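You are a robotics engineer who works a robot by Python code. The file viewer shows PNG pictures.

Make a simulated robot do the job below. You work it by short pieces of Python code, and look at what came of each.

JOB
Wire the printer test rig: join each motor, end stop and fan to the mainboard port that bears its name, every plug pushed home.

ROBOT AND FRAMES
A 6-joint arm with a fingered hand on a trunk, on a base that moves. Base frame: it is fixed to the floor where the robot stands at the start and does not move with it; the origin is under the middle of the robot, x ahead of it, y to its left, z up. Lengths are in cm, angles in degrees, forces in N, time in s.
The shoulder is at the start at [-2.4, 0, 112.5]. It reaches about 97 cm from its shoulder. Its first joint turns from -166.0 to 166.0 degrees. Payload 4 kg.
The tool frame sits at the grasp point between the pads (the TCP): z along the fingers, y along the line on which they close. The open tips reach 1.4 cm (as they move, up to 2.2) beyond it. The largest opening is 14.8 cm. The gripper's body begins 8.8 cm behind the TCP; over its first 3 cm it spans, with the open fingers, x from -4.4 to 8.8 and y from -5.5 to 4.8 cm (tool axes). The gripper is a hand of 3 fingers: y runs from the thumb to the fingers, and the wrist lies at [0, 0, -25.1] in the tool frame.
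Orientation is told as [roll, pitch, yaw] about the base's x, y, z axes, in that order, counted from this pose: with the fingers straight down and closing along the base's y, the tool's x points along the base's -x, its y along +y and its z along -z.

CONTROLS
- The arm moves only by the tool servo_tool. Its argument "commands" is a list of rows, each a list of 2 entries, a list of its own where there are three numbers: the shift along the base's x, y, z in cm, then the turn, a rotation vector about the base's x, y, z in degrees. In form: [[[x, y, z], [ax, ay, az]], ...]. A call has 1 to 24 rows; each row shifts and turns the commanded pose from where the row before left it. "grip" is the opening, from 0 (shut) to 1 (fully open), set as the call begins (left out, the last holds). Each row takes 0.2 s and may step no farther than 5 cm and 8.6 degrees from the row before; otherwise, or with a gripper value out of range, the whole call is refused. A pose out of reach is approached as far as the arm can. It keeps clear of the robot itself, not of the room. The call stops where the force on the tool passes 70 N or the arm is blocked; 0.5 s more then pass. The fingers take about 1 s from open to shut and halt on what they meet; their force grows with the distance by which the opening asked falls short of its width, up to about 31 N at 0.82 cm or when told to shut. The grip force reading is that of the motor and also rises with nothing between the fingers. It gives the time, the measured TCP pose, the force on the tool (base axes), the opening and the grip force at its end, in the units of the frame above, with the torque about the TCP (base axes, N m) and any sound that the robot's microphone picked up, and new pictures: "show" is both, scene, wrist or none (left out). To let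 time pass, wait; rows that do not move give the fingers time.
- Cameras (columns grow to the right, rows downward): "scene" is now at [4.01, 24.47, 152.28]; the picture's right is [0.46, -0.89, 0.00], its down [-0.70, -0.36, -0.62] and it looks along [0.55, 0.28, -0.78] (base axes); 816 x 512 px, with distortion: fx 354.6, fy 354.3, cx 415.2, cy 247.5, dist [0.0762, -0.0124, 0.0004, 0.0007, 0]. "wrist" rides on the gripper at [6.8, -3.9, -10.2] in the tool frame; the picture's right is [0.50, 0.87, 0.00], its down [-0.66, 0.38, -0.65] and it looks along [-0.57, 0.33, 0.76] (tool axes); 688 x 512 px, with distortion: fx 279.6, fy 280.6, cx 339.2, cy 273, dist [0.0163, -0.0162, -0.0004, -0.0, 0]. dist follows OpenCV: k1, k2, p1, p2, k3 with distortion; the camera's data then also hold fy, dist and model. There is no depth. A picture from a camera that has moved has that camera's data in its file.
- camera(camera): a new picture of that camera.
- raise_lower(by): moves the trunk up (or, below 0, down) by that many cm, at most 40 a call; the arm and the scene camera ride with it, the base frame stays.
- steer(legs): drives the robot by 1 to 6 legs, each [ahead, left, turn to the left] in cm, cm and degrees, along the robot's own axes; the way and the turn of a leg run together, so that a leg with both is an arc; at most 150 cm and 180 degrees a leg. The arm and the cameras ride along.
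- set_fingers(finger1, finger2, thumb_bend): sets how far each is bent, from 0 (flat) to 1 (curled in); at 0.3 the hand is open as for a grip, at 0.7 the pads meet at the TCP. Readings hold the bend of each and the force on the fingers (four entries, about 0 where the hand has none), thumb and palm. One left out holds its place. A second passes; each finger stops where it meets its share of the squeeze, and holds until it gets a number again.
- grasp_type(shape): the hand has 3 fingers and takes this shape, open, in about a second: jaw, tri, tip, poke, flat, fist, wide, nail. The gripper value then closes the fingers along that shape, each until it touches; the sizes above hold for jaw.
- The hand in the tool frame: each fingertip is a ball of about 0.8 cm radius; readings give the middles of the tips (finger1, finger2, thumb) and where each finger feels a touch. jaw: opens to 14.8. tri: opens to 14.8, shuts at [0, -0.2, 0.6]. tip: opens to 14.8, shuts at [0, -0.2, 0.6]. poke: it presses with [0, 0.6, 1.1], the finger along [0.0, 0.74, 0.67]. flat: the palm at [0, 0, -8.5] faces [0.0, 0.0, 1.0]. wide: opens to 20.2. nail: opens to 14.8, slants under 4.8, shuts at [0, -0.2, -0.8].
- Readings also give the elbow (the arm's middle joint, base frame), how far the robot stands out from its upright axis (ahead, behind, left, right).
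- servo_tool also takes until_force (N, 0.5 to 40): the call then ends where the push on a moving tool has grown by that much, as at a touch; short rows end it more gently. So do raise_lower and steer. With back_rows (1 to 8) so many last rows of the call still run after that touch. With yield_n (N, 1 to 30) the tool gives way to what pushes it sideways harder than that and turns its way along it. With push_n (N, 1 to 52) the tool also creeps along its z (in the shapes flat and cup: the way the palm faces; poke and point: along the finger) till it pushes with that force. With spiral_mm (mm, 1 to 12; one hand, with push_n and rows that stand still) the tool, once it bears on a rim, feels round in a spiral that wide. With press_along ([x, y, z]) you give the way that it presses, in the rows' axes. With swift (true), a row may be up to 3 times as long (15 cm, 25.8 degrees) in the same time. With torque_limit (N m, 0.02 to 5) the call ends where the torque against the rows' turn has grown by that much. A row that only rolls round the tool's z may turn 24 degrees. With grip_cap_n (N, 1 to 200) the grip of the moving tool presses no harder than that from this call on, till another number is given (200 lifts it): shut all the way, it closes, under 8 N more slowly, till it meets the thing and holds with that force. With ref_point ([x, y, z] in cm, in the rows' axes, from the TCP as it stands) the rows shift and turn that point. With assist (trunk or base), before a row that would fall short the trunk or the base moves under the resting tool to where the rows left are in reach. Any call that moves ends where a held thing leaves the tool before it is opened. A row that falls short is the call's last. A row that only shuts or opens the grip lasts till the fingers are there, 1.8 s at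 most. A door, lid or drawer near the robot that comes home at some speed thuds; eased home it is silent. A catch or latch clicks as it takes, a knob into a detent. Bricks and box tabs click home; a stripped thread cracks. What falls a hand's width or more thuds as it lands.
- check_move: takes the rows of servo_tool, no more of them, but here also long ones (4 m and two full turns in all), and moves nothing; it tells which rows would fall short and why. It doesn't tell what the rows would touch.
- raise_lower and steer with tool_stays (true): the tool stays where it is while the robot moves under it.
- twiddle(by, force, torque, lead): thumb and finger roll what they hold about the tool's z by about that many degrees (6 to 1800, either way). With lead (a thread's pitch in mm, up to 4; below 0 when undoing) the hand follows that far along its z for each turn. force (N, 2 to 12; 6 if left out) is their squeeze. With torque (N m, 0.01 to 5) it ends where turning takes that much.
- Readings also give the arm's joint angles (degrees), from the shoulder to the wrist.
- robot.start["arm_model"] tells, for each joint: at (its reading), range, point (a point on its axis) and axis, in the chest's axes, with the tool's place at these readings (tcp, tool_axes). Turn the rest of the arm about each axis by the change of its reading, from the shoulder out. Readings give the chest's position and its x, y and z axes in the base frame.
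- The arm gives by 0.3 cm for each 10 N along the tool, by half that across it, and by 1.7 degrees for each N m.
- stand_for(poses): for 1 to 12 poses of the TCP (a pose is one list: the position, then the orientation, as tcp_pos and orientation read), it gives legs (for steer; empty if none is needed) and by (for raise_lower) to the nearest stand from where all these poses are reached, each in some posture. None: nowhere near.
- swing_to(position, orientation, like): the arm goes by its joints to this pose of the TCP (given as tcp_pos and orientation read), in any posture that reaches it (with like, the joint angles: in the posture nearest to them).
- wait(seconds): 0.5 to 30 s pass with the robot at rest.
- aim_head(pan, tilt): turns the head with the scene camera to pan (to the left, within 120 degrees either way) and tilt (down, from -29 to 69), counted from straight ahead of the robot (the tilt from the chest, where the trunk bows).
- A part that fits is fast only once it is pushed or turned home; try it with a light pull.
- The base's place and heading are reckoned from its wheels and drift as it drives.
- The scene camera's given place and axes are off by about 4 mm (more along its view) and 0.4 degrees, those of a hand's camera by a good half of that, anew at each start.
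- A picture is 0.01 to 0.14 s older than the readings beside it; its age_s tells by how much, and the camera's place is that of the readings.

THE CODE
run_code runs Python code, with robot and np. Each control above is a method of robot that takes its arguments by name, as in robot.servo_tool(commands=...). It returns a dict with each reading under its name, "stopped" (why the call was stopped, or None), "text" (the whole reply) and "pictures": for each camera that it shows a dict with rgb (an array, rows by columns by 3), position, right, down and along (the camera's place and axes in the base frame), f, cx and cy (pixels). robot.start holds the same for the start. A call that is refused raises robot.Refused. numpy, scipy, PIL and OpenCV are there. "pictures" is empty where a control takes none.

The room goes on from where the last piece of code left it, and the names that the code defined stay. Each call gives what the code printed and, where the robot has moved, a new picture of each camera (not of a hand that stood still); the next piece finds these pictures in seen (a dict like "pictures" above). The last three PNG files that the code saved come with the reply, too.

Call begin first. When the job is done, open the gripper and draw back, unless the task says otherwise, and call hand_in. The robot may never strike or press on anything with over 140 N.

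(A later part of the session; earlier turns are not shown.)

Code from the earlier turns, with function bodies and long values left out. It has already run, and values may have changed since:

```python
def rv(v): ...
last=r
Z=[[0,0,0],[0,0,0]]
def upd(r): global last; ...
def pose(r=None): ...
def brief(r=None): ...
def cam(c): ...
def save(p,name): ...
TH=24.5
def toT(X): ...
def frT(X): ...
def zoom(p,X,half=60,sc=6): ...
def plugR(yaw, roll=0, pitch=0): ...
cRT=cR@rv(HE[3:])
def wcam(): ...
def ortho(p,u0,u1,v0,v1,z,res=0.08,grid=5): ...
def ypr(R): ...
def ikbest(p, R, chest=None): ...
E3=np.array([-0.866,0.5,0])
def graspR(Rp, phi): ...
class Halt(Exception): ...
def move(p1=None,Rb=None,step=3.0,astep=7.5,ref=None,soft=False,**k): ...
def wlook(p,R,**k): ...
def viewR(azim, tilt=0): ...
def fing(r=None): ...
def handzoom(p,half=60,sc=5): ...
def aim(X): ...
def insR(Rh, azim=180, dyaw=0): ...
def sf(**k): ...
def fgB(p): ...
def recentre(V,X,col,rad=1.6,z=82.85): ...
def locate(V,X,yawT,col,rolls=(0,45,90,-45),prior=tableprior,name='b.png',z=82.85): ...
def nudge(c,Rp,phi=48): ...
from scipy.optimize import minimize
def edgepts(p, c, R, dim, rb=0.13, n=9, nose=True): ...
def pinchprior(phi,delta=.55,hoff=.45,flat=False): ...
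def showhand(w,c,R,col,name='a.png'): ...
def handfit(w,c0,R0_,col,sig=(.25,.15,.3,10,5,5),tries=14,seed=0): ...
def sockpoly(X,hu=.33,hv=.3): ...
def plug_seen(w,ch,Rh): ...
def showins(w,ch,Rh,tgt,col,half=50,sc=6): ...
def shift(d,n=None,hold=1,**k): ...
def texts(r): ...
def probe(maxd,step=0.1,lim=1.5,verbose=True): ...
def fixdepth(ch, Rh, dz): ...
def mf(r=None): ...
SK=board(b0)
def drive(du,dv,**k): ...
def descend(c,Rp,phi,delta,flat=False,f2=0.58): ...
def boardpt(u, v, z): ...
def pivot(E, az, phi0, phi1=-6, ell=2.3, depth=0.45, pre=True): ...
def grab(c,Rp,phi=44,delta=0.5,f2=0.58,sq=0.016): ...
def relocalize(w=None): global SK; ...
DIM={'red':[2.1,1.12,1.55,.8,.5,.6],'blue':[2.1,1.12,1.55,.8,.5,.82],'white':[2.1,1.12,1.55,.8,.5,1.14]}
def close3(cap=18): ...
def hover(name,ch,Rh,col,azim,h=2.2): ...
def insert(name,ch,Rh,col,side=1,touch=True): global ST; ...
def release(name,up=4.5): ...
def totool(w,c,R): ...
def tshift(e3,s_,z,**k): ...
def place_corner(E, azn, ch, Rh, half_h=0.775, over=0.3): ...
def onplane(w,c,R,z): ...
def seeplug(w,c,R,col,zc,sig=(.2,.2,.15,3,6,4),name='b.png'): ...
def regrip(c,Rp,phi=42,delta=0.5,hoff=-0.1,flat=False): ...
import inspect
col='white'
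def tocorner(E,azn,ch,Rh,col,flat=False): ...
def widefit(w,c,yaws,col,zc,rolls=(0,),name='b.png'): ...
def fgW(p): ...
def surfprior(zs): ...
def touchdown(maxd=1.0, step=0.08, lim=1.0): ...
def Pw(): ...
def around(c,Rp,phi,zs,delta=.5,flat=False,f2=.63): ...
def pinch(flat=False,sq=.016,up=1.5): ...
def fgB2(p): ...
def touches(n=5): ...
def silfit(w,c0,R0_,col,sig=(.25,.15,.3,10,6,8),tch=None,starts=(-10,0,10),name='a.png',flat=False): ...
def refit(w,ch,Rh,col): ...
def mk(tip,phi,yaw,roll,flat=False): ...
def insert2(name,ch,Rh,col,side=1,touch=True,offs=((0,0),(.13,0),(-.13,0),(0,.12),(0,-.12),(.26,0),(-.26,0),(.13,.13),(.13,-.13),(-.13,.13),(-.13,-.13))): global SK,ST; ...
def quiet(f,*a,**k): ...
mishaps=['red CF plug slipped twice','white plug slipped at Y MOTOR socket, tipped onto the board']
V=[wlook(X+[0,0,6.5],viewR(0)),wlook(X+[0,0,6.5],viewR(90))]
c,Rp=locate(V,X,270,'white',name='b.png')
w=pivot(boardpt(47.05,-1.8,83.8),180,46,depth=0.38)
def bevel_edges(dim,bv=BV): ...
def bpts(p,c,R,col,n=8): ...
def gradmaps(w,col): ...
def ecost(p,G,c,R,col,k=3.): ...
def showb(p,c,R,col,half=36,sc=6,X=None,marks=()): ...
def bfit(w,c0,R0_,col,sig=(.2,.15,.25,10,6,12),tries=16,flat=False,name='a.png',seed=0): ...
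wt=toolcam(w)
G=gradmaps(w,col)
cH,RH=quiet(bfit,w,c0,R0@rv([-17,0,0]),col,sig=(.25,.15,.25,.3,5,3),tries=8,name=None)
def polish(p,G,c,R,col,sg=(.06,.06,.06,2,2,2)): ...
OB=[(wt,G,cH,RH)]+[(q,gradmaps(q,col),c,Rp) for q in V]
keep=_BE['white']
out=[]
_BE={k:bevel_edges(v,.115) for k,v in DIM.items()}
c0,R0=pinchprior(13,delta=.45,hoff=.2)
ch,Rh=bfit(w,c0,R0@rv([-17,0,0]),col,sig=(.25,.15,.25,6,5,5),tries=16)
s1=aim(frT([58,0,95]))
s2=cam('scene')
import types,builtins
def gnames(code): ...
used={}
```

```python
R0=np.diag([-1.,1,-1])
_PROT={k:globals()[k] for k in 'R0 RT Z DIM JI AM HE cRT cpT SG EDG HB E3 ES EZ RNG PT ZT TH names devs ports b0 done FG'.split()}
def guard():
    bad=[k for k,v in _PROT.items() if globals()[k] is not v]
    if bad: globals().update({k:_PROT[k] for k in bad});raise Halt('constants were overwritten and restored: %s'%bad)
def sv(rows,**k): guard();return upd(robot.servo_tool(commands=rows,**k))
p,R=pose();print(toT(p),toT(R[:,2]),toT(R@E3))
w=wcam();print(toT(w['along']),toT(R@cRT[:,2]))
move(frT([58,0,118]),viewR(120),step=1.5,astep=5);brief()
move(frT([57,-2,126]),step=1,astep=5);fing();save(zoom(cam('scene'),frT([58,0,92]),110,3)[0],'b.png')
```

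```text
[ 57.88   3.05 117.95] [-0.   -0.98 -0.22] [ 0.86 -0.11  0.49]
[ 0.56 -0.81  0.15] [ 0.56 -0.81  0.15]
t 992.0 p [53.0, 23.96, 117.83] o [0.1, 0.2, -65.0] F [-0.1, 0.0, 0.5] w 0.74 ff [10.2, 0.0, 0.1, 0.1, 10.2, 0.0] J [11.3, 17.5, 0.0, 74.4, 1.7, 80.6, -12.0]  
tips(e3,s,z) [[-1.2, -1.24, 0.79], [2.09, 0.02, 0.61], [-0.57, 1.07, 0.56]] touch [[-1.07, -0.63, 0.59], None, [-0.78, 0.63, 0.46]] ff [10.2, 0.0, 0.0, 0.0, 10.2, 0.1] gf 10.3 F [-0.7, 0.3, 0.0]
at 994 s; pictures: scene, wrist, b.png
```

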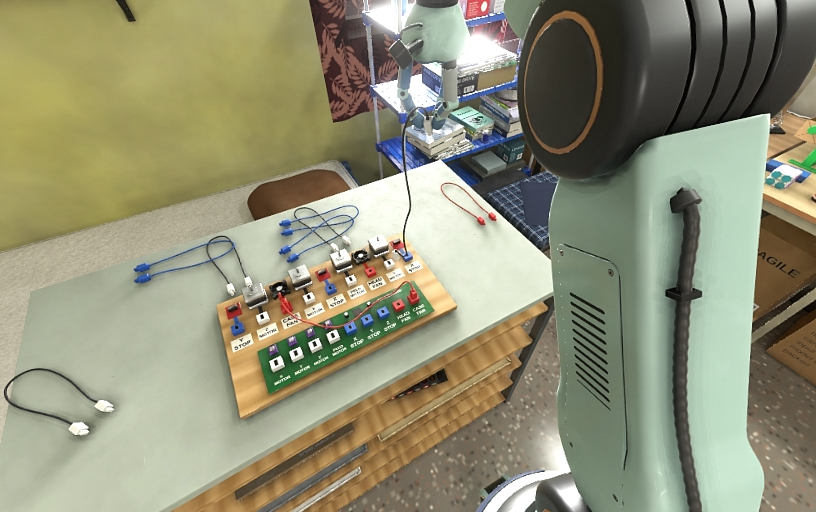

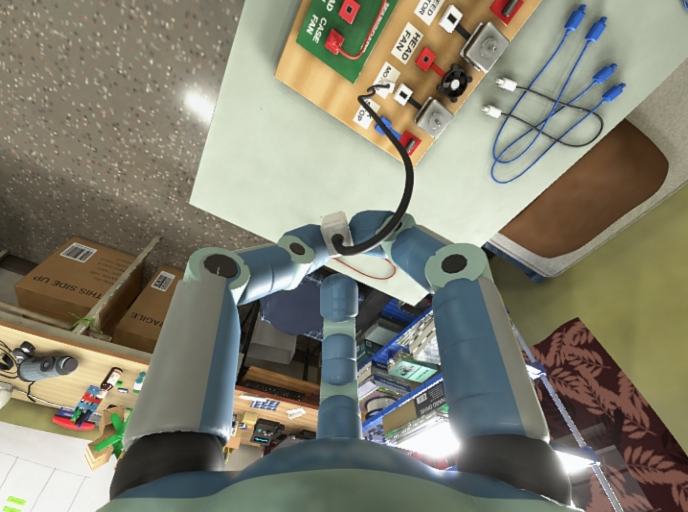

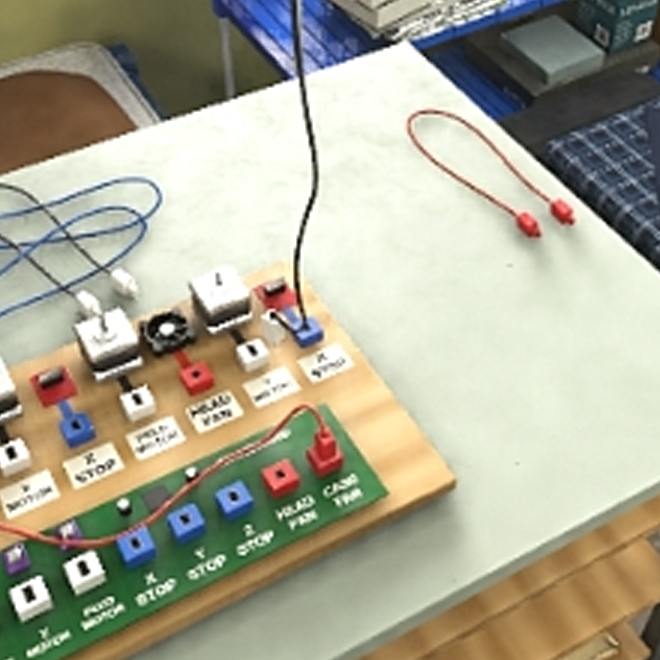

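```python
move(frT([51,-18,126]),step=1,astep=5);upd(robot.wait(seconds=2));g=[wcam()]
move(frT([51,-18,118]),step=.6);g.append(wcam())
move(frT([54,-13,110]),step=.8);g.append(wcam())
move(frT([58,-6,99]),step=.8);g.append(wcam());fing()
save(np.hstack([ortho(q,38,72,-32,4,82.5,0.09,None) for q in g]),'b.png')
```

```text
tips(e3,s,z) [[-1.2, -1.24, 0.79], [2.09, 0.02, 0.61], [-0.57, 1.07, 0.56]] touch [[-1.09, -0.62, 0.54], None, [-0.73, 0.6, 0.51]] ff [10.2, 0.0, 0.1, 0.0, 10.1, 0.0] gf 10.4 F [0.5, 0.7, -0.6]
at 1012 s; pictures: scene, wrist, b.png
```

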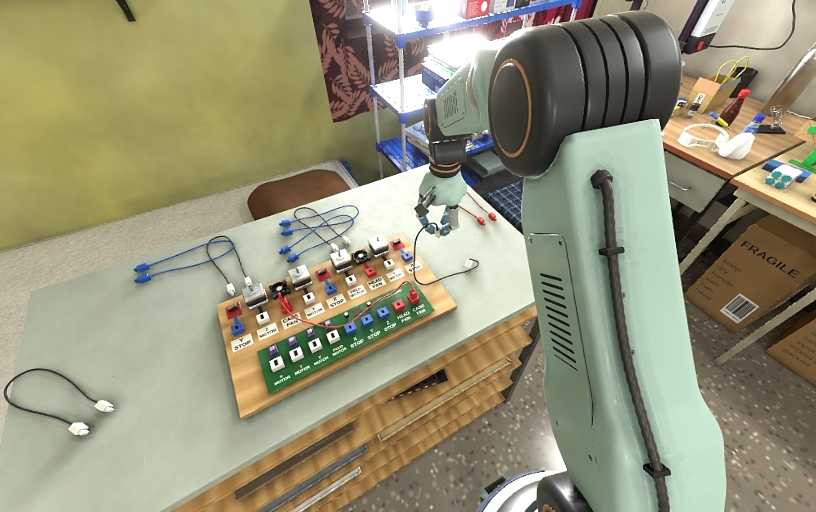

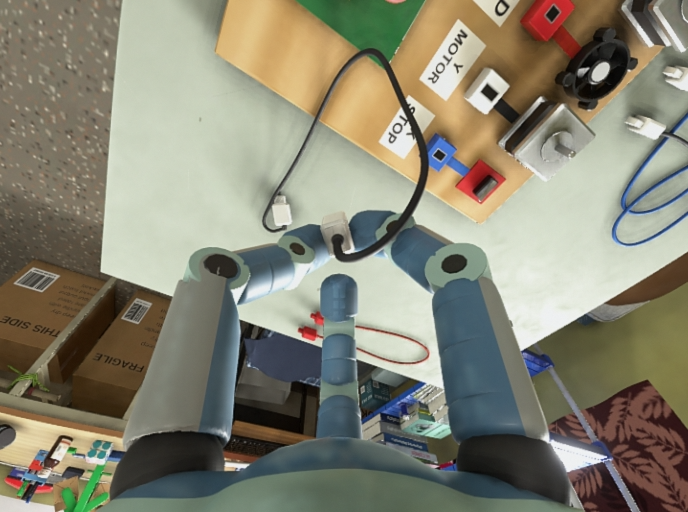

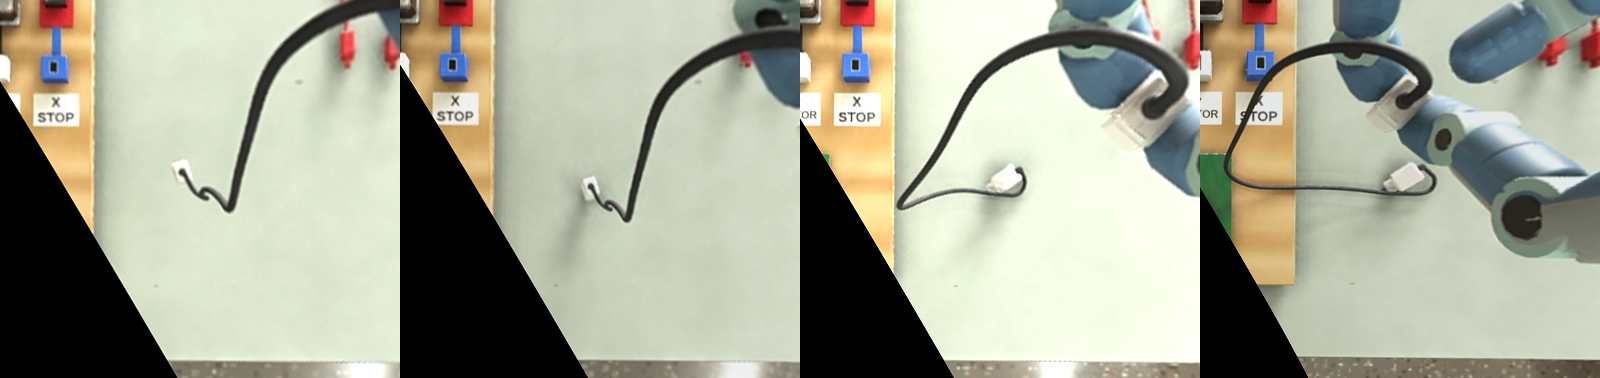

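```python
def showins(w,ch,Rh,tgt,col,half=50,sc=6):
    c,R=plug_seen(w,ch,Rh);return showb(w,c,R,col,half,sc,marks=[sockpoly(tgt,DIM[col][5]/2+.04)])
src=inspect.getsource(insert2).replace("if loc: quiet(relocalize,w)","quiet(relocalize,w)");exec(src)
move(frT([60,-9,96]),insR(Rh,180),step=1.5,astep=6);fing()
ch,Rh=bfit(wcam(),ch,Rh,col,sig=(.2,.12,.2,4,4,5))
move(frT([64,4,94]),step=1.5)
hover('dYM',ch,Rh,col,180,h=1.5)
```

```text
tips(e3,s,z) [[-1.2, -1.24, 0.79], [2.09, 0.02, 0.61], [-0.57, 1.07, 0.56]] touch [[-0.93, -0.57, 0.66], None, [-0.78, 0.59, 0.5]] ff [10.3, 0.0, 0.0, 0.1, 10.1, 0.0] gf 10.5 F [0.8, -0.7, -0.4]
bfit {'c': [-1.22, 0.1, 0.87], 'phi': 13.5, 'yaw': 2.8, 'roll': -14.2} tip [-0.79  0.19  2.66] [(-38, 14, 3, -14), (-36, 12, 0, -15), (-36, 14, 3, -12), (-36, 14, 3, -12)]
board [-0.05 -0.1  -0.04 -0.06] ['pZS', 'dZS', 'dXS'] rms px 0.21
tip-hole [0.25 0.06 1.45] [2.9, 35.5, 0.0, 96.4, -9.8, 27.9, 139.4]
at 1021 s; pictures: scene, wrist, a.png, b.png
```

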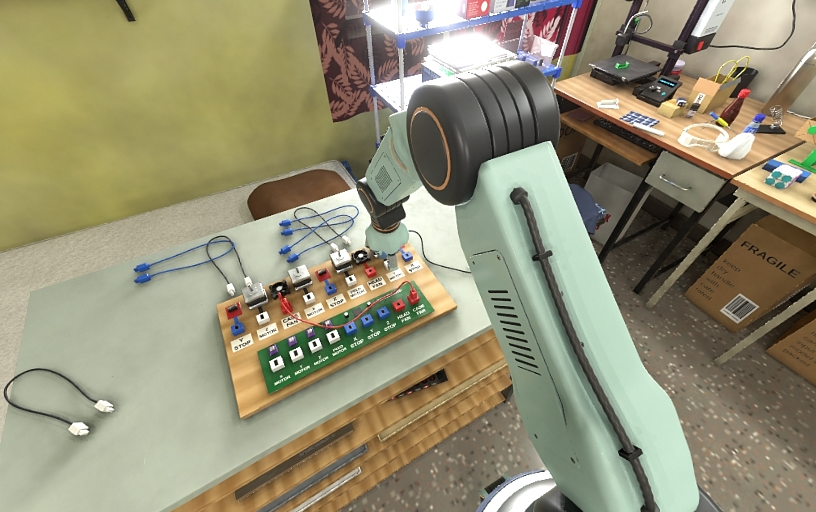

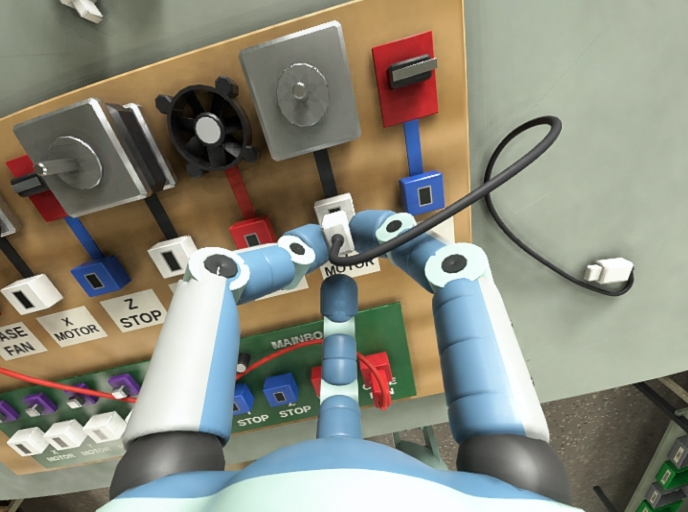

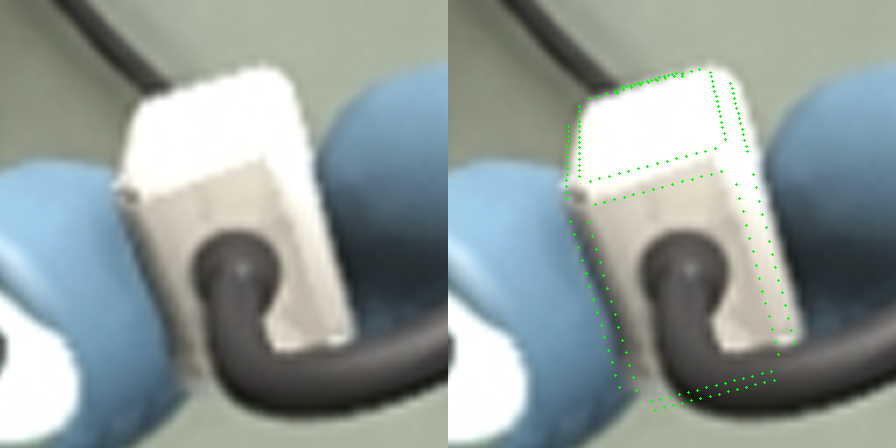

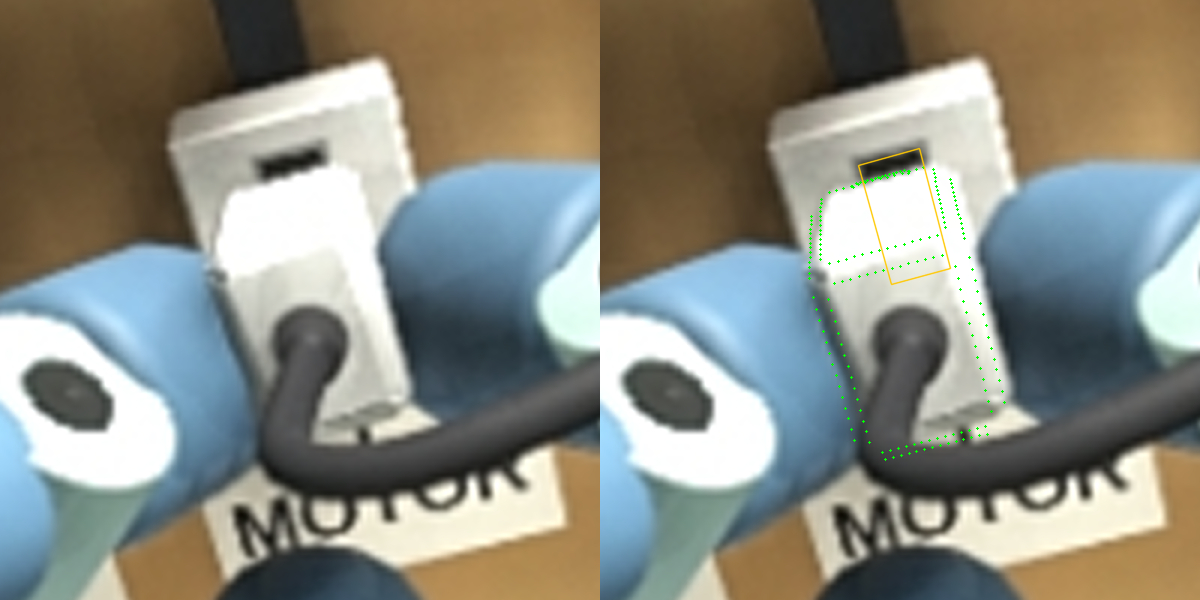

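```python
ch,Rh=mk([-0.82,0.16,2.68],12.5,1.8,-15.5)
hover('dYM',ch,Rh,col,180,h=1.2)
ok=insert2('dYM',ch,Rh,col,side=-1,offs=((0,0),(.13,0),(-.13,0),(0,.12),(0,-.12)))
```

```text
board [-0.05  0.14  0.03  0.08] ['pZS', 'dZS', 'dXS'] rms px 0.19
tip-hole [ 0.11 -0.17  1.4 ] [3.2, 36.0, 0.0, 95.3, -8.5, 29.7, 139.2]
touch after 0.4 [-0.44 -0.29  1.6 ] depth fix -0.09
peck [ 0.14 -0.03  0.31] -> [ 0.13 -0.08 -0.5 ] [-0.03 -0.1  -0.03]
Traceback (most recent call last):
  File "code138", line 3, in <module>
    ok=insert2('dYM',ch,Rh,col,side=-1,offs=((0,0),(.13,0),(-.13,0),(0,.12),(0,-.12)))
  File "code59", line 2, in mf
    def mf(r=None): return toT((r or last)['mean force'])
                               ~~~~~~~~~~~^^^^^^^^^^^^^^
KeyError: 'mean force'
at 1043 s; pictures: scene, wrist, b.png
```

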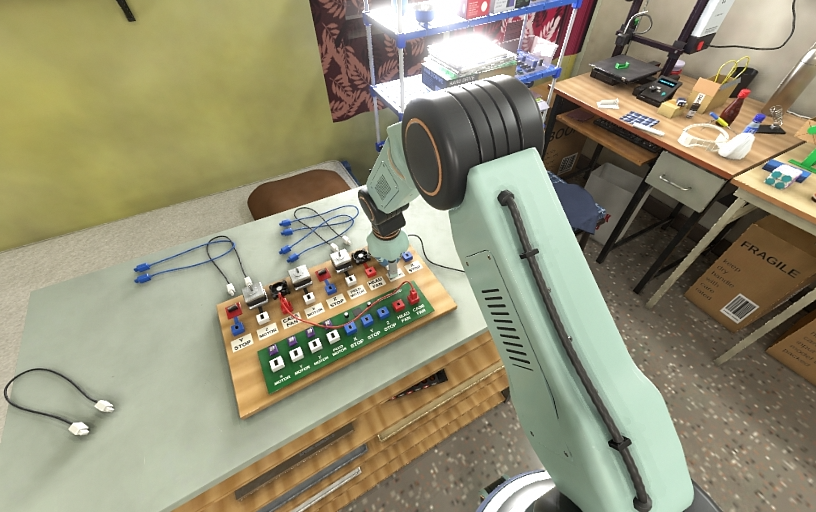

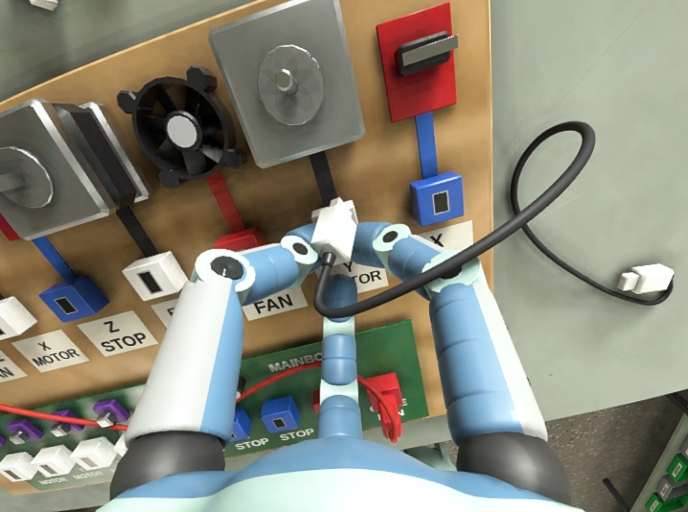

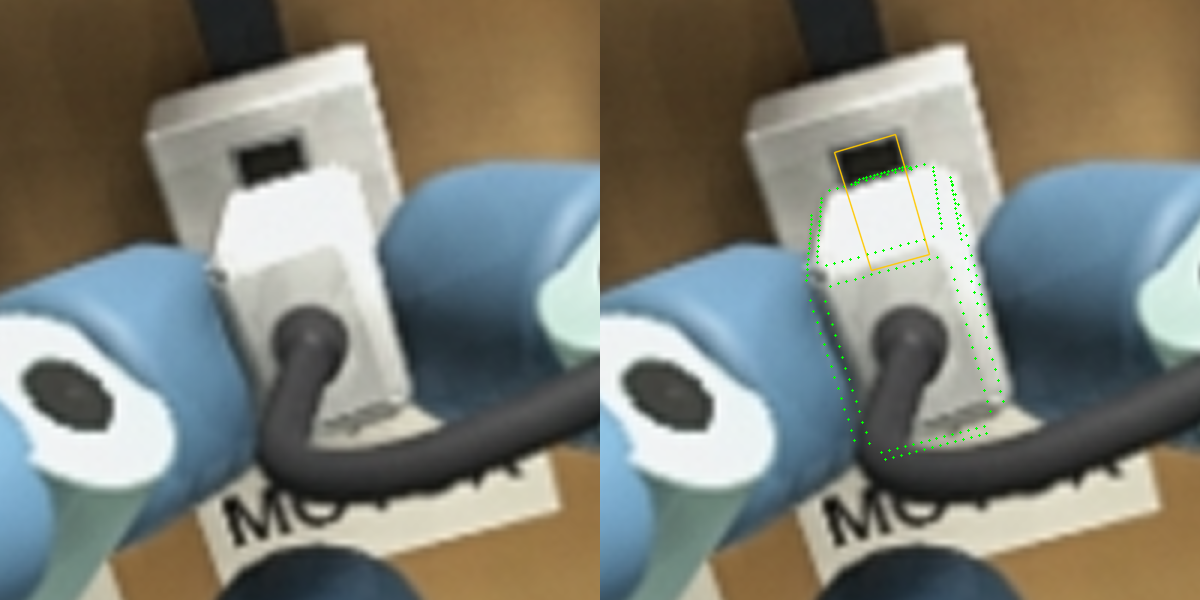

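```python
print(last['stopped'],texts(last));fing();w=wcam();save(zoom(w,frT(SK['dYM'])+[0,0,1],45,9)[0],'a.png');print(last['text'][:600])
```

```text
stopped in row 2: the held thing left the tool; the commanded pose is now the measured one ['stopped in row 2: the held thing left the tool; the commanded pose is now the measured one']
tips(e3,s,z) [[-0.7, -1.04, 0.65], [2.09, 0.02, 0.61], [-0.59, 0.9, 0.66]] touch [] ff [0.3, 0.1, 0.1, 0.0, 0.1, 0.0] gf 0.2 F [-0.6, -0.2, 0.4]
clock: 1042.8
tcp_pos: [56.49, 30.56, 86.46]
orientation: [-4.3, 11.7, 158.5]
contact_force: [-0.6, -0.2, 0.4]
wrist_torque: [-0.03, 0.0, 0.01]
gripper_width: 0.52
finger_force: 0.2
shape: fingers
bend: [0.68, 0.63, 0.68]
finger forces: [0.3, 0.1, 0.1, 0.0, 0.1, 0.0]
fingertips: [[1.13, 0.55, 0.65], [-1.82, 1.03, 0.61], [0.06, -1.07, 0.66]]
joint angles: [3.0, 38.6, 0.0, 95.2, -9.3, 27.3, 140.3]
elbow: [28.07, 21.86, 135.55]
joints allow a turn about the tool's z of: [30.0, -310.0]
trunk travel left (down, up): [-27.4, 4.3]
robot x, y, heading: [2.55, 11.75, 24.3]
stands out: [64.6, 27.8, 35.9
at 1043 s; pictures: a.png
```

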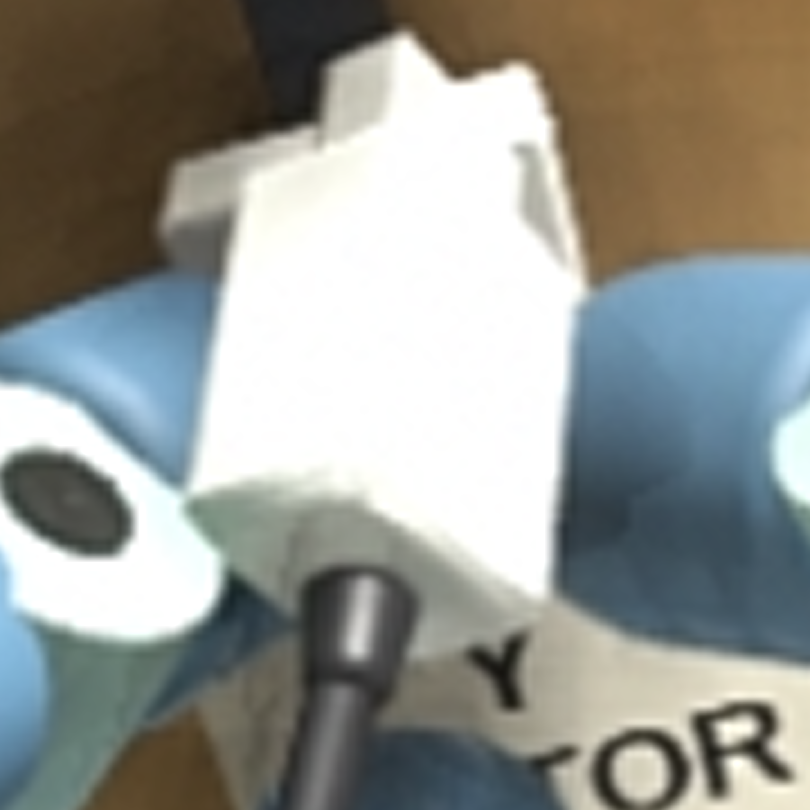

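```python
mishaps.append('white plug popped out of the pinch at Y MOTOR socket (landed on fingers)')
p,R=pose();move(p+frT([0.6,0,2.5]),viewR(-14,-15),step=.25,astep=2);g=[wcam()]
shift([0,0,2],n=6);g.append(wcam())
save(np.hstack([handzoom(q,70,4) for q in g]),'a.png')
```

```text
at 1047 s; pictures: scene, wrist, a.png
```

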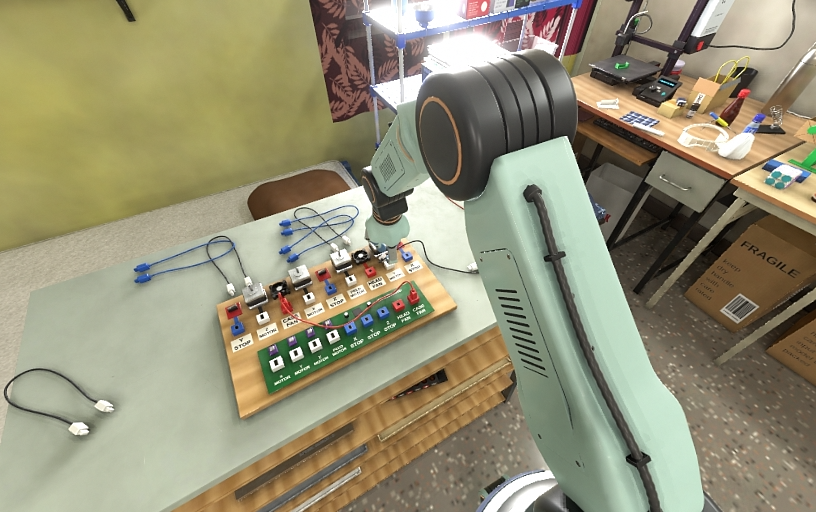

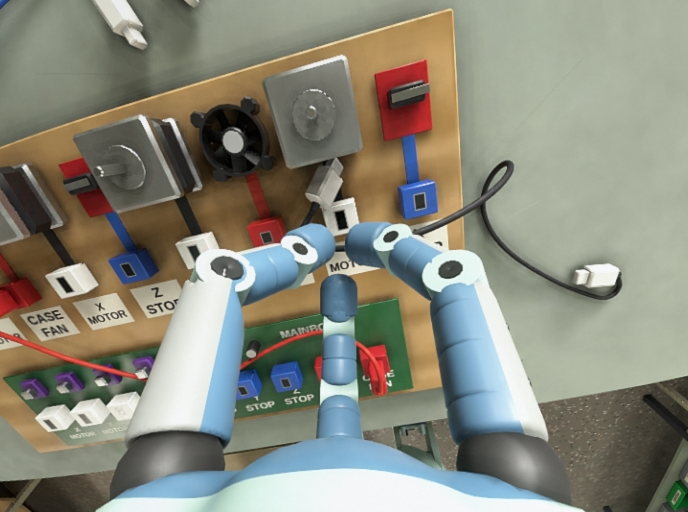

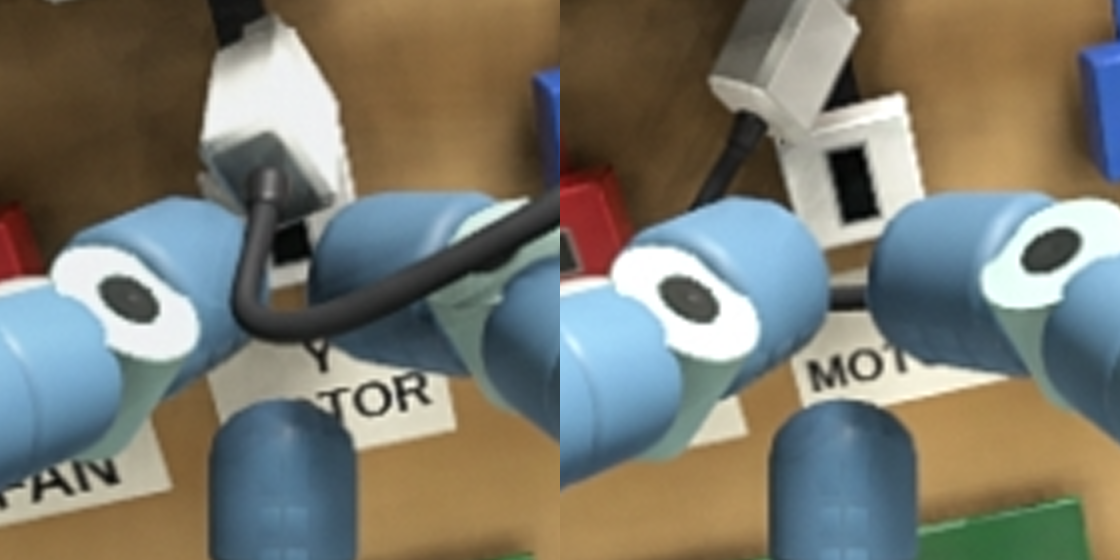

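```python
shift([0,0,3]);sf(finger1=.5,thumb_bend=.5,finger2=.5)
X=frT([55.5,-14.5,82.7])
V=[wlook(X+[0,0,7],viewR(-10)),wlook(X+[0,0,7],viewR(90))]
c,Rp=locate(V,X,100,'white',name='b.png');save(np.hstack([zoom(q,c,50,5)[0] for q in V]),'a.png')
```

```text
plug [ 54.94 -15.35  82.59] ypr [83.15  7.85 82.06] [(82, 0.159), (87, 0.163), (-40, 0.223), (-40, 0.223)]
at 1055 s; pictures: scene, wrist, b.png, a.png
```

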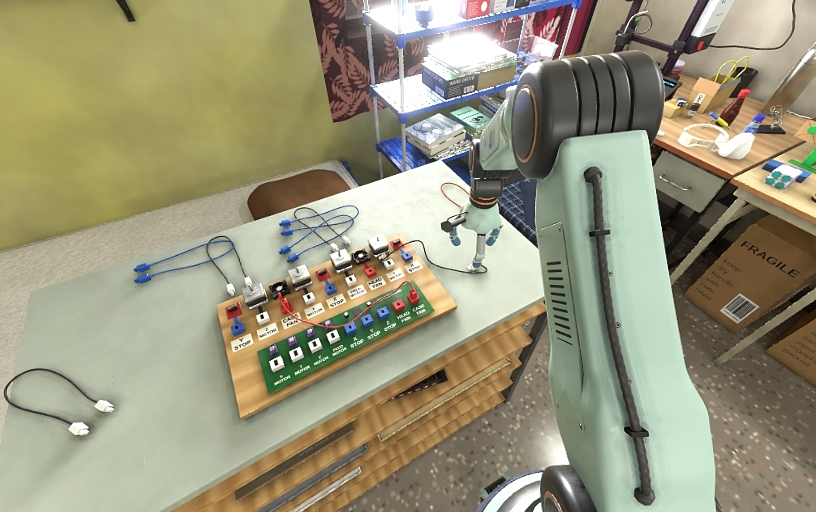

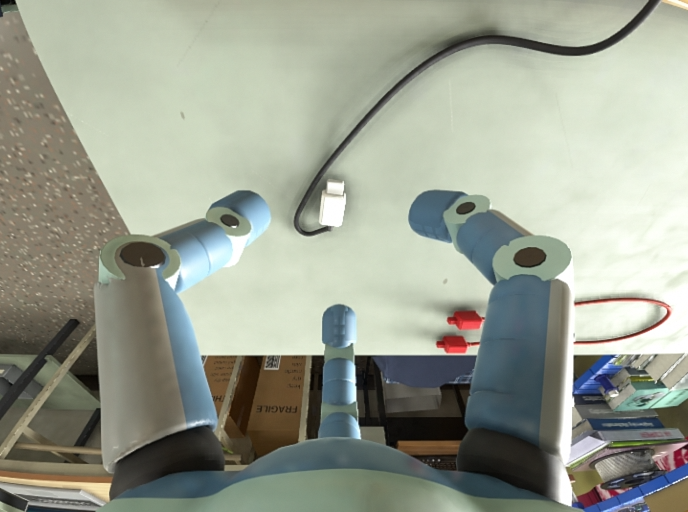

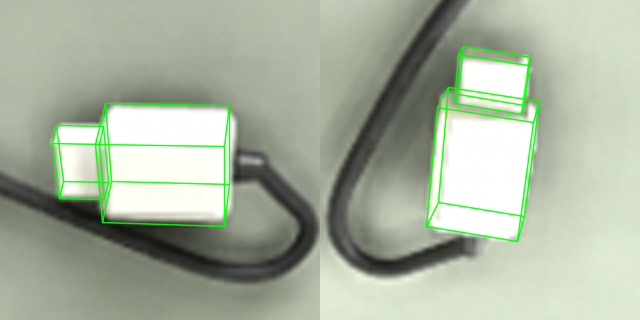

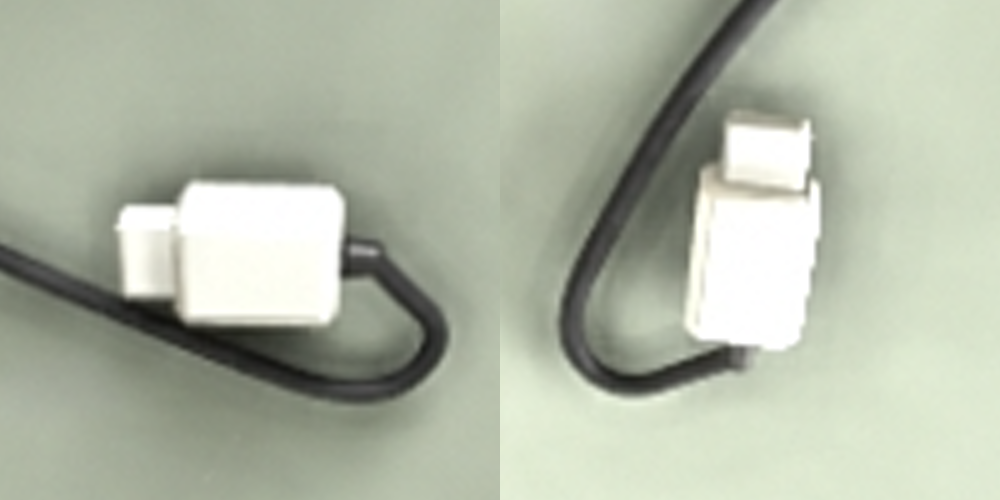

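```python
def pinch(flat=False,sq=.015,up=1.5,name='a.png'):
    bc=0.649 if flat else 0.665;g=[wcam()]
    sf(finger1=bc,thumb_bend=bc);g.append(wcam())
    sf(finger1=bc+sq+.002,thumb_bend=bc+sq-.001);fing();g.append(wcam())
    r=sv([[[0,0,.2],[0,0,0]]]*2+[[[0,0,(up-.4)/3],[0,0,0]]]*3+[Z]);fing();g.append(wcam())
    save(np.hstack([handzoom(q,40,4) for q in g]),name)
    if r['stopped'] or min(r['finger forces'][0],r['finger forces'][4])<2: raise Halt('not held %s'%r['stopped'])
move(frT([55,-15.5,89.5]),viewR(-10));R=graspR(plugR(TH+ypr(Rp)[0]),55);print(ikbest(c,R))
w=around(c,Rp,55,82.0,delta=.55,flat=True);g=[w]
sf(finger1=.644,thumb_bend=.644);d,F=touchdown(.4);print(d,F,toT(Pw()));fing();shift([0,0,.03+max(F,0)/17]);g.append(wcam())
save(np.hstack([handzoom(q,50,5) for q in g]),'b.png')
```

```text
(array([ 38.,  58.,   0.,  71.,  36.,  70., 157.]), True)
touch 0.32 1.65 P [-0.09 -0.09  1.03]
tips(e3,s,z) [[-1.01, -1.77, 0.61], [2.2, -0.01, 0.53], [-1.0, 1.8, 0.63]] touch [None, None, [-1.64, 1.74, 1.51]] ff [0.0, 0.0, 0.0, 0.0, 0.9, 0.1] gf 0.7 F [-0.8, 0.6, 2.0]
0.16 2.94 [ 54.84 -15.94  83.  ]
tips(e3,s,z) [[-0.89, -1.59, 0.6], [2.2, -0.01, 0.53], [-0.96, 1.72, 0.63]] touch [None, None, [-1.4, 1.45, 1.49]] ff [0.1, 0.1, 0.0, 0.1, 3.2, 0.1] gf 1.5 F [0.8, 0.7, 4.2]
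at 1073 s; pictures: scene, wrist, b.png
```

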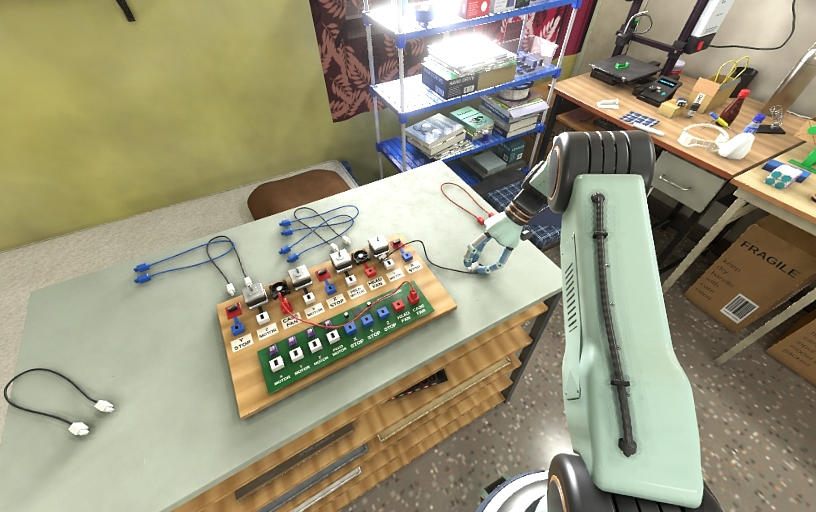

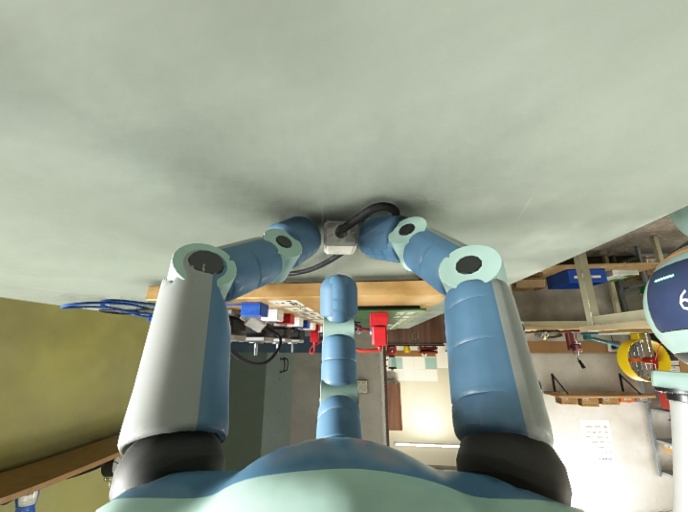

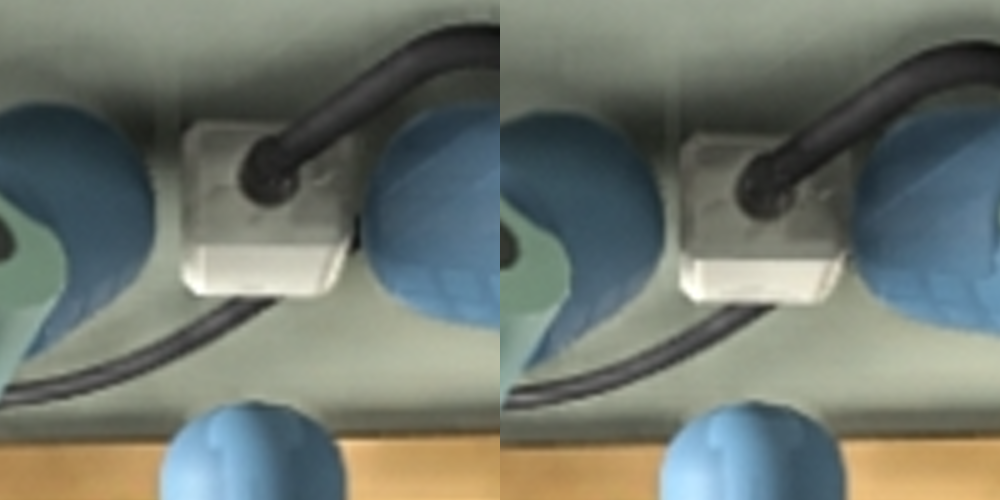

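```python
pinch(flat=True,sq=.015,up=2.0)
```

```text
tips(e3,s,z) [[-0.61, -1.41, 0.63], [2.2, -0.01, 0.53], [-0.74, 1.44, 0.59]] touch [[-0.73, -0.73, 0.57], None, [-0.69, 0.9, 0.57]] ff [5.3, 0.0, 0.1, 0.1, 5.3, 0.1] gf 5.3 F [-0.6, -0.2, -0.1]
tips(e3,s,z) [[-0.61, -1.41, 0.63], [2.2, -0.01, 0.53], [-0.74, 1.44, 0.59]] touch [[-0.73, -0.72, 0.64], None, [-0.74, 0.83, 0.55]] ff [5.3, 0.0, 0.0, 0.0, 5.4, 0.1] gf 5.2 F [0.4, -0.2, -0.3]
at 1077 s; pictures: scene, wrist, a.png
```

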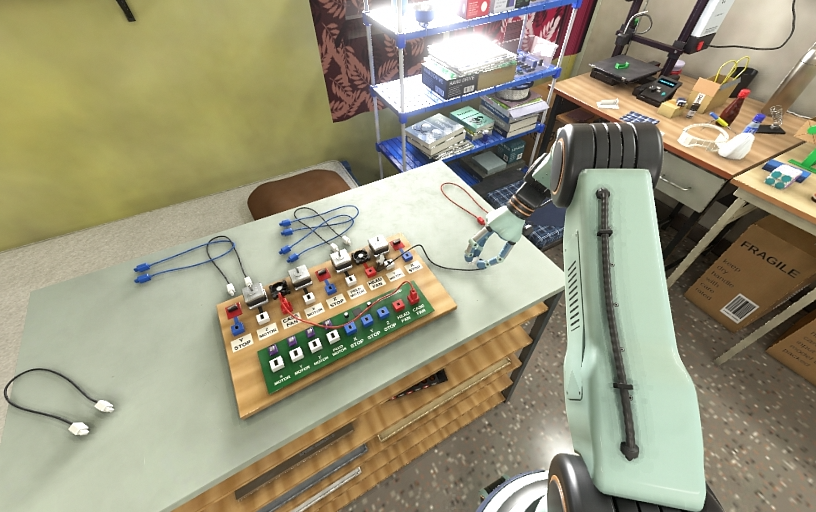

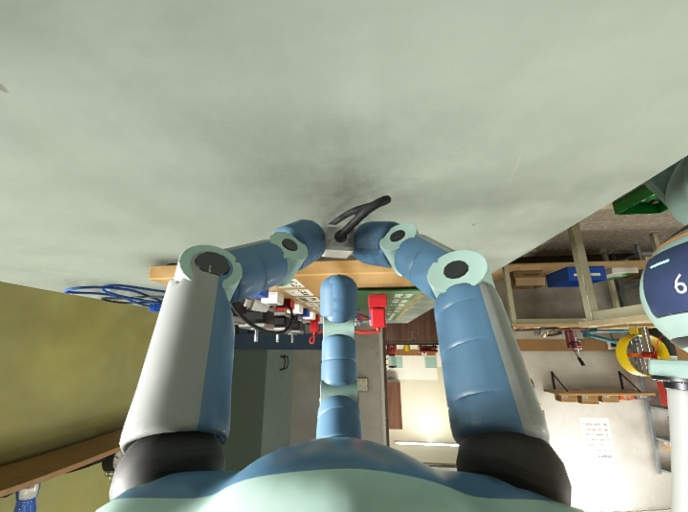

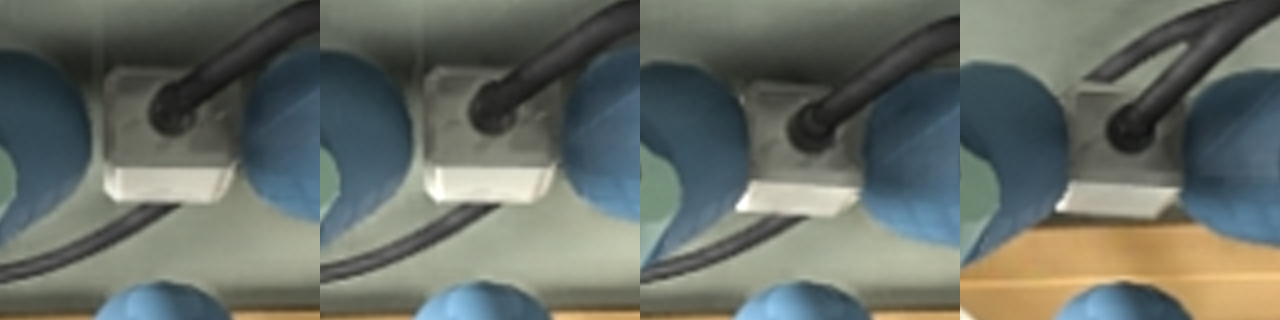

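```python
move(frT([56,-12,95]),viewR(-30,15),step=1.2,astep=5)
move(frT([60,0,112]),viewR(30,20),step=1.2,astep=5);g=[wcam()]
move(frT([60,3,128]),viewR(60,20),step=1,astep=5);fing();g.append(wcam())
save(zoom(cam('scene'),frT([62,0,92]),110,3)[0],'b.png')
```

```text
Traceback (most recent call last):
  File "code144", line 3, in <module>
    move(frT([60,3,128]),viewR(60,20),step=1,astep=5);fing();g.append(wcam())
    ~~~~^^^^^^^^^^^^^^^^^^^^^^^^^^^^^^^^^^^^^^^^^^^^^
  File "code22", line 39, in move
    raise Halt('infeasible %s'%why)
Halt: infeasible [('joint', 5, array([ -1.,  33.,   0.,  34., -19., 115.,  54.])), ('joint', 6, array([  3.,  33.,   0.,  54., -12., 101., 175.]))]
at 1085 s; pictures: scene, wrist
```

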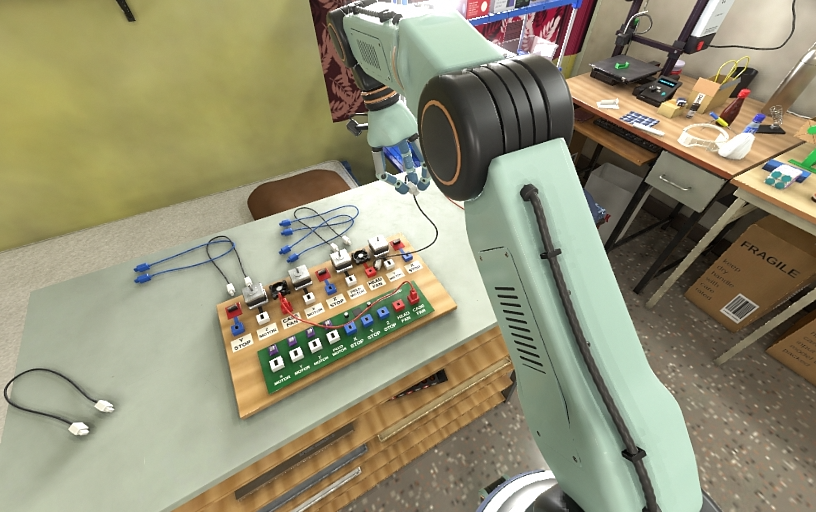

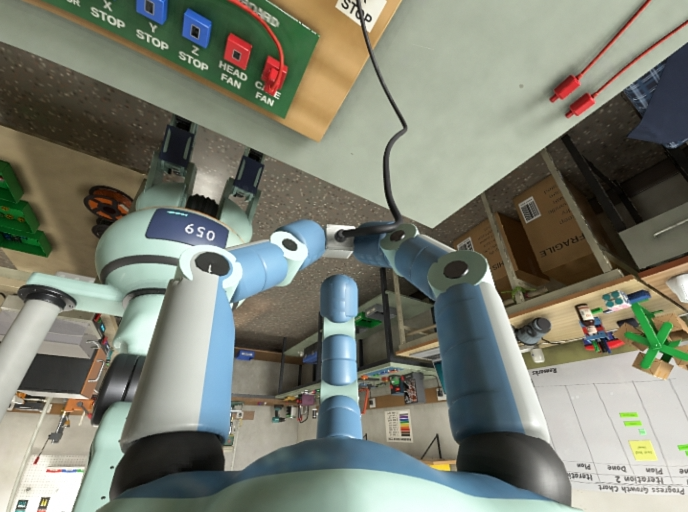

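```python
move(frT([60,3,120]),viewR(150,0),step=1,astep=6)
move(frT([60,3,128]),viewR(150,10),step=.7,astep=5);fing();g=[wcam()];s1=cam('scene')
save(zoom(s1,frT([62,0,92]),110,3)[0],'b.png')
```

```text
tips(e3,s,z) [[-0.61, -1.41, 0.63], [2.2, -0.01, 0.53], [-0.74, 1.44, 0.59]] touch [[-0.64, -0.75, 0.61], None, [-0.73, 0.84, 0.6]] ff [5.3, 0.1, 0.0, 0.1, 5.3, 0.0] gf 5.1 F [-1.1, -0.7, 0.4]
at 1092 s; pictures: scene, wrist, b.png
```

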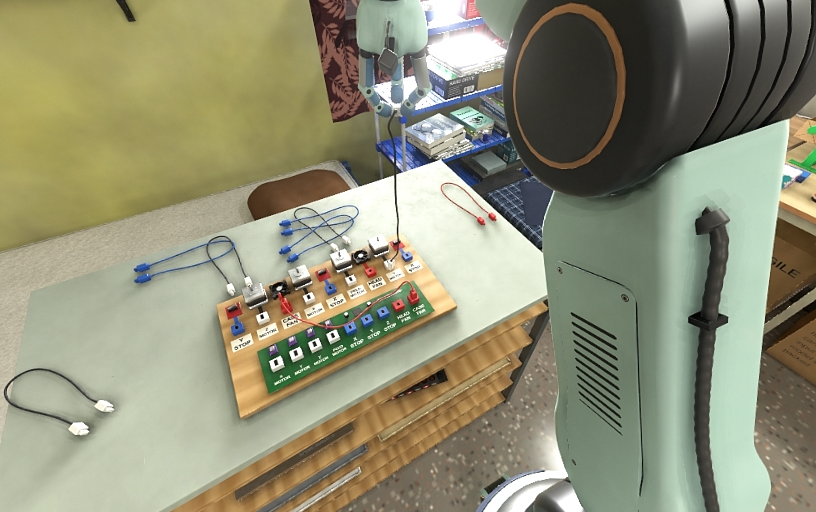

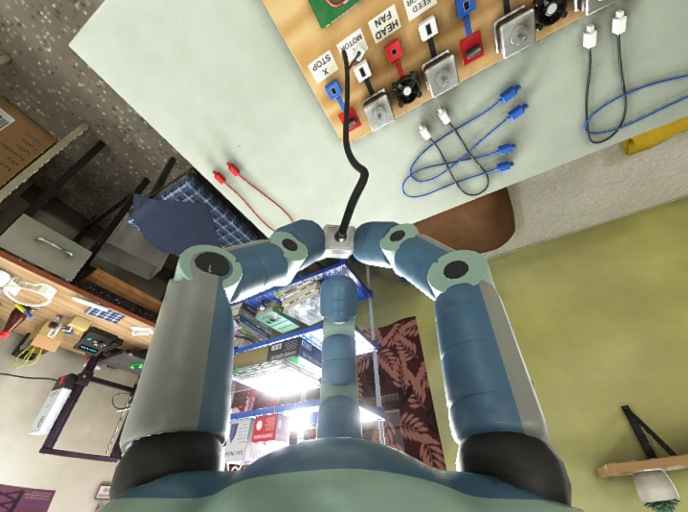

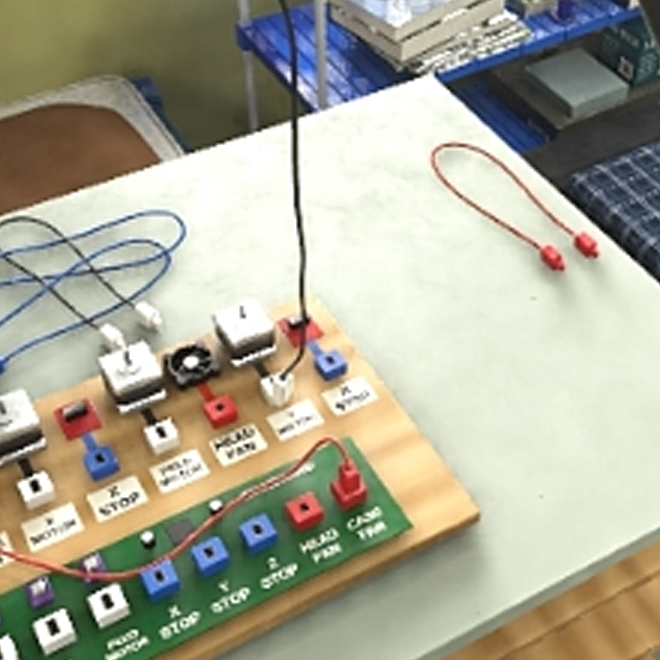

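```python
move(frT([53,-18,126]),viewR(-40,-8),step=1,astep=5);upd(robot.wait(seconds=2))
move(frT([53,-18,118]),step=.6)
move(frT([56,-12,105]),step=.8)
move(frT([50,-12,92]),viewR(-60,15),step=.8,astep=5)
ER=boardpt(47.05,-4.38,83.8)
w=wcam();ch,Rh=bfit(w,*pinchprior(55,delta=.65,hoff=.15,flat=True),col,sig=(.25,.12,.2,6,6,6),flat=True);fing()
```

```text
bfit {'c': [-0.68, -0.12, 1.26], 'phi': 38.3, 'yaw': -3.9, 'roll': 0.0} tip [ 0.47 -0.24  2.71] [(-29, 38, -4, 0), (-29, 50, 4, 2), (-29, 50, 4, 2), (-27, 44, 2, -1)]
tips(e3,s,z) [[-0.61, -1.41, 0.63], [2.2, -0.01, 0.53], [-0.74, 1.44, 0.59]] touch [[-0.74, -0.73, 0.54], None, [-0.66, 0.84, 0.62]] ff [5.2, 0.1, 0.0, 0.1, 5.2, 0.0] gf 4.9 F [-0.9, -0.7, 0.6]
at 1116 s; pictures: scene, wrist, a.png
```

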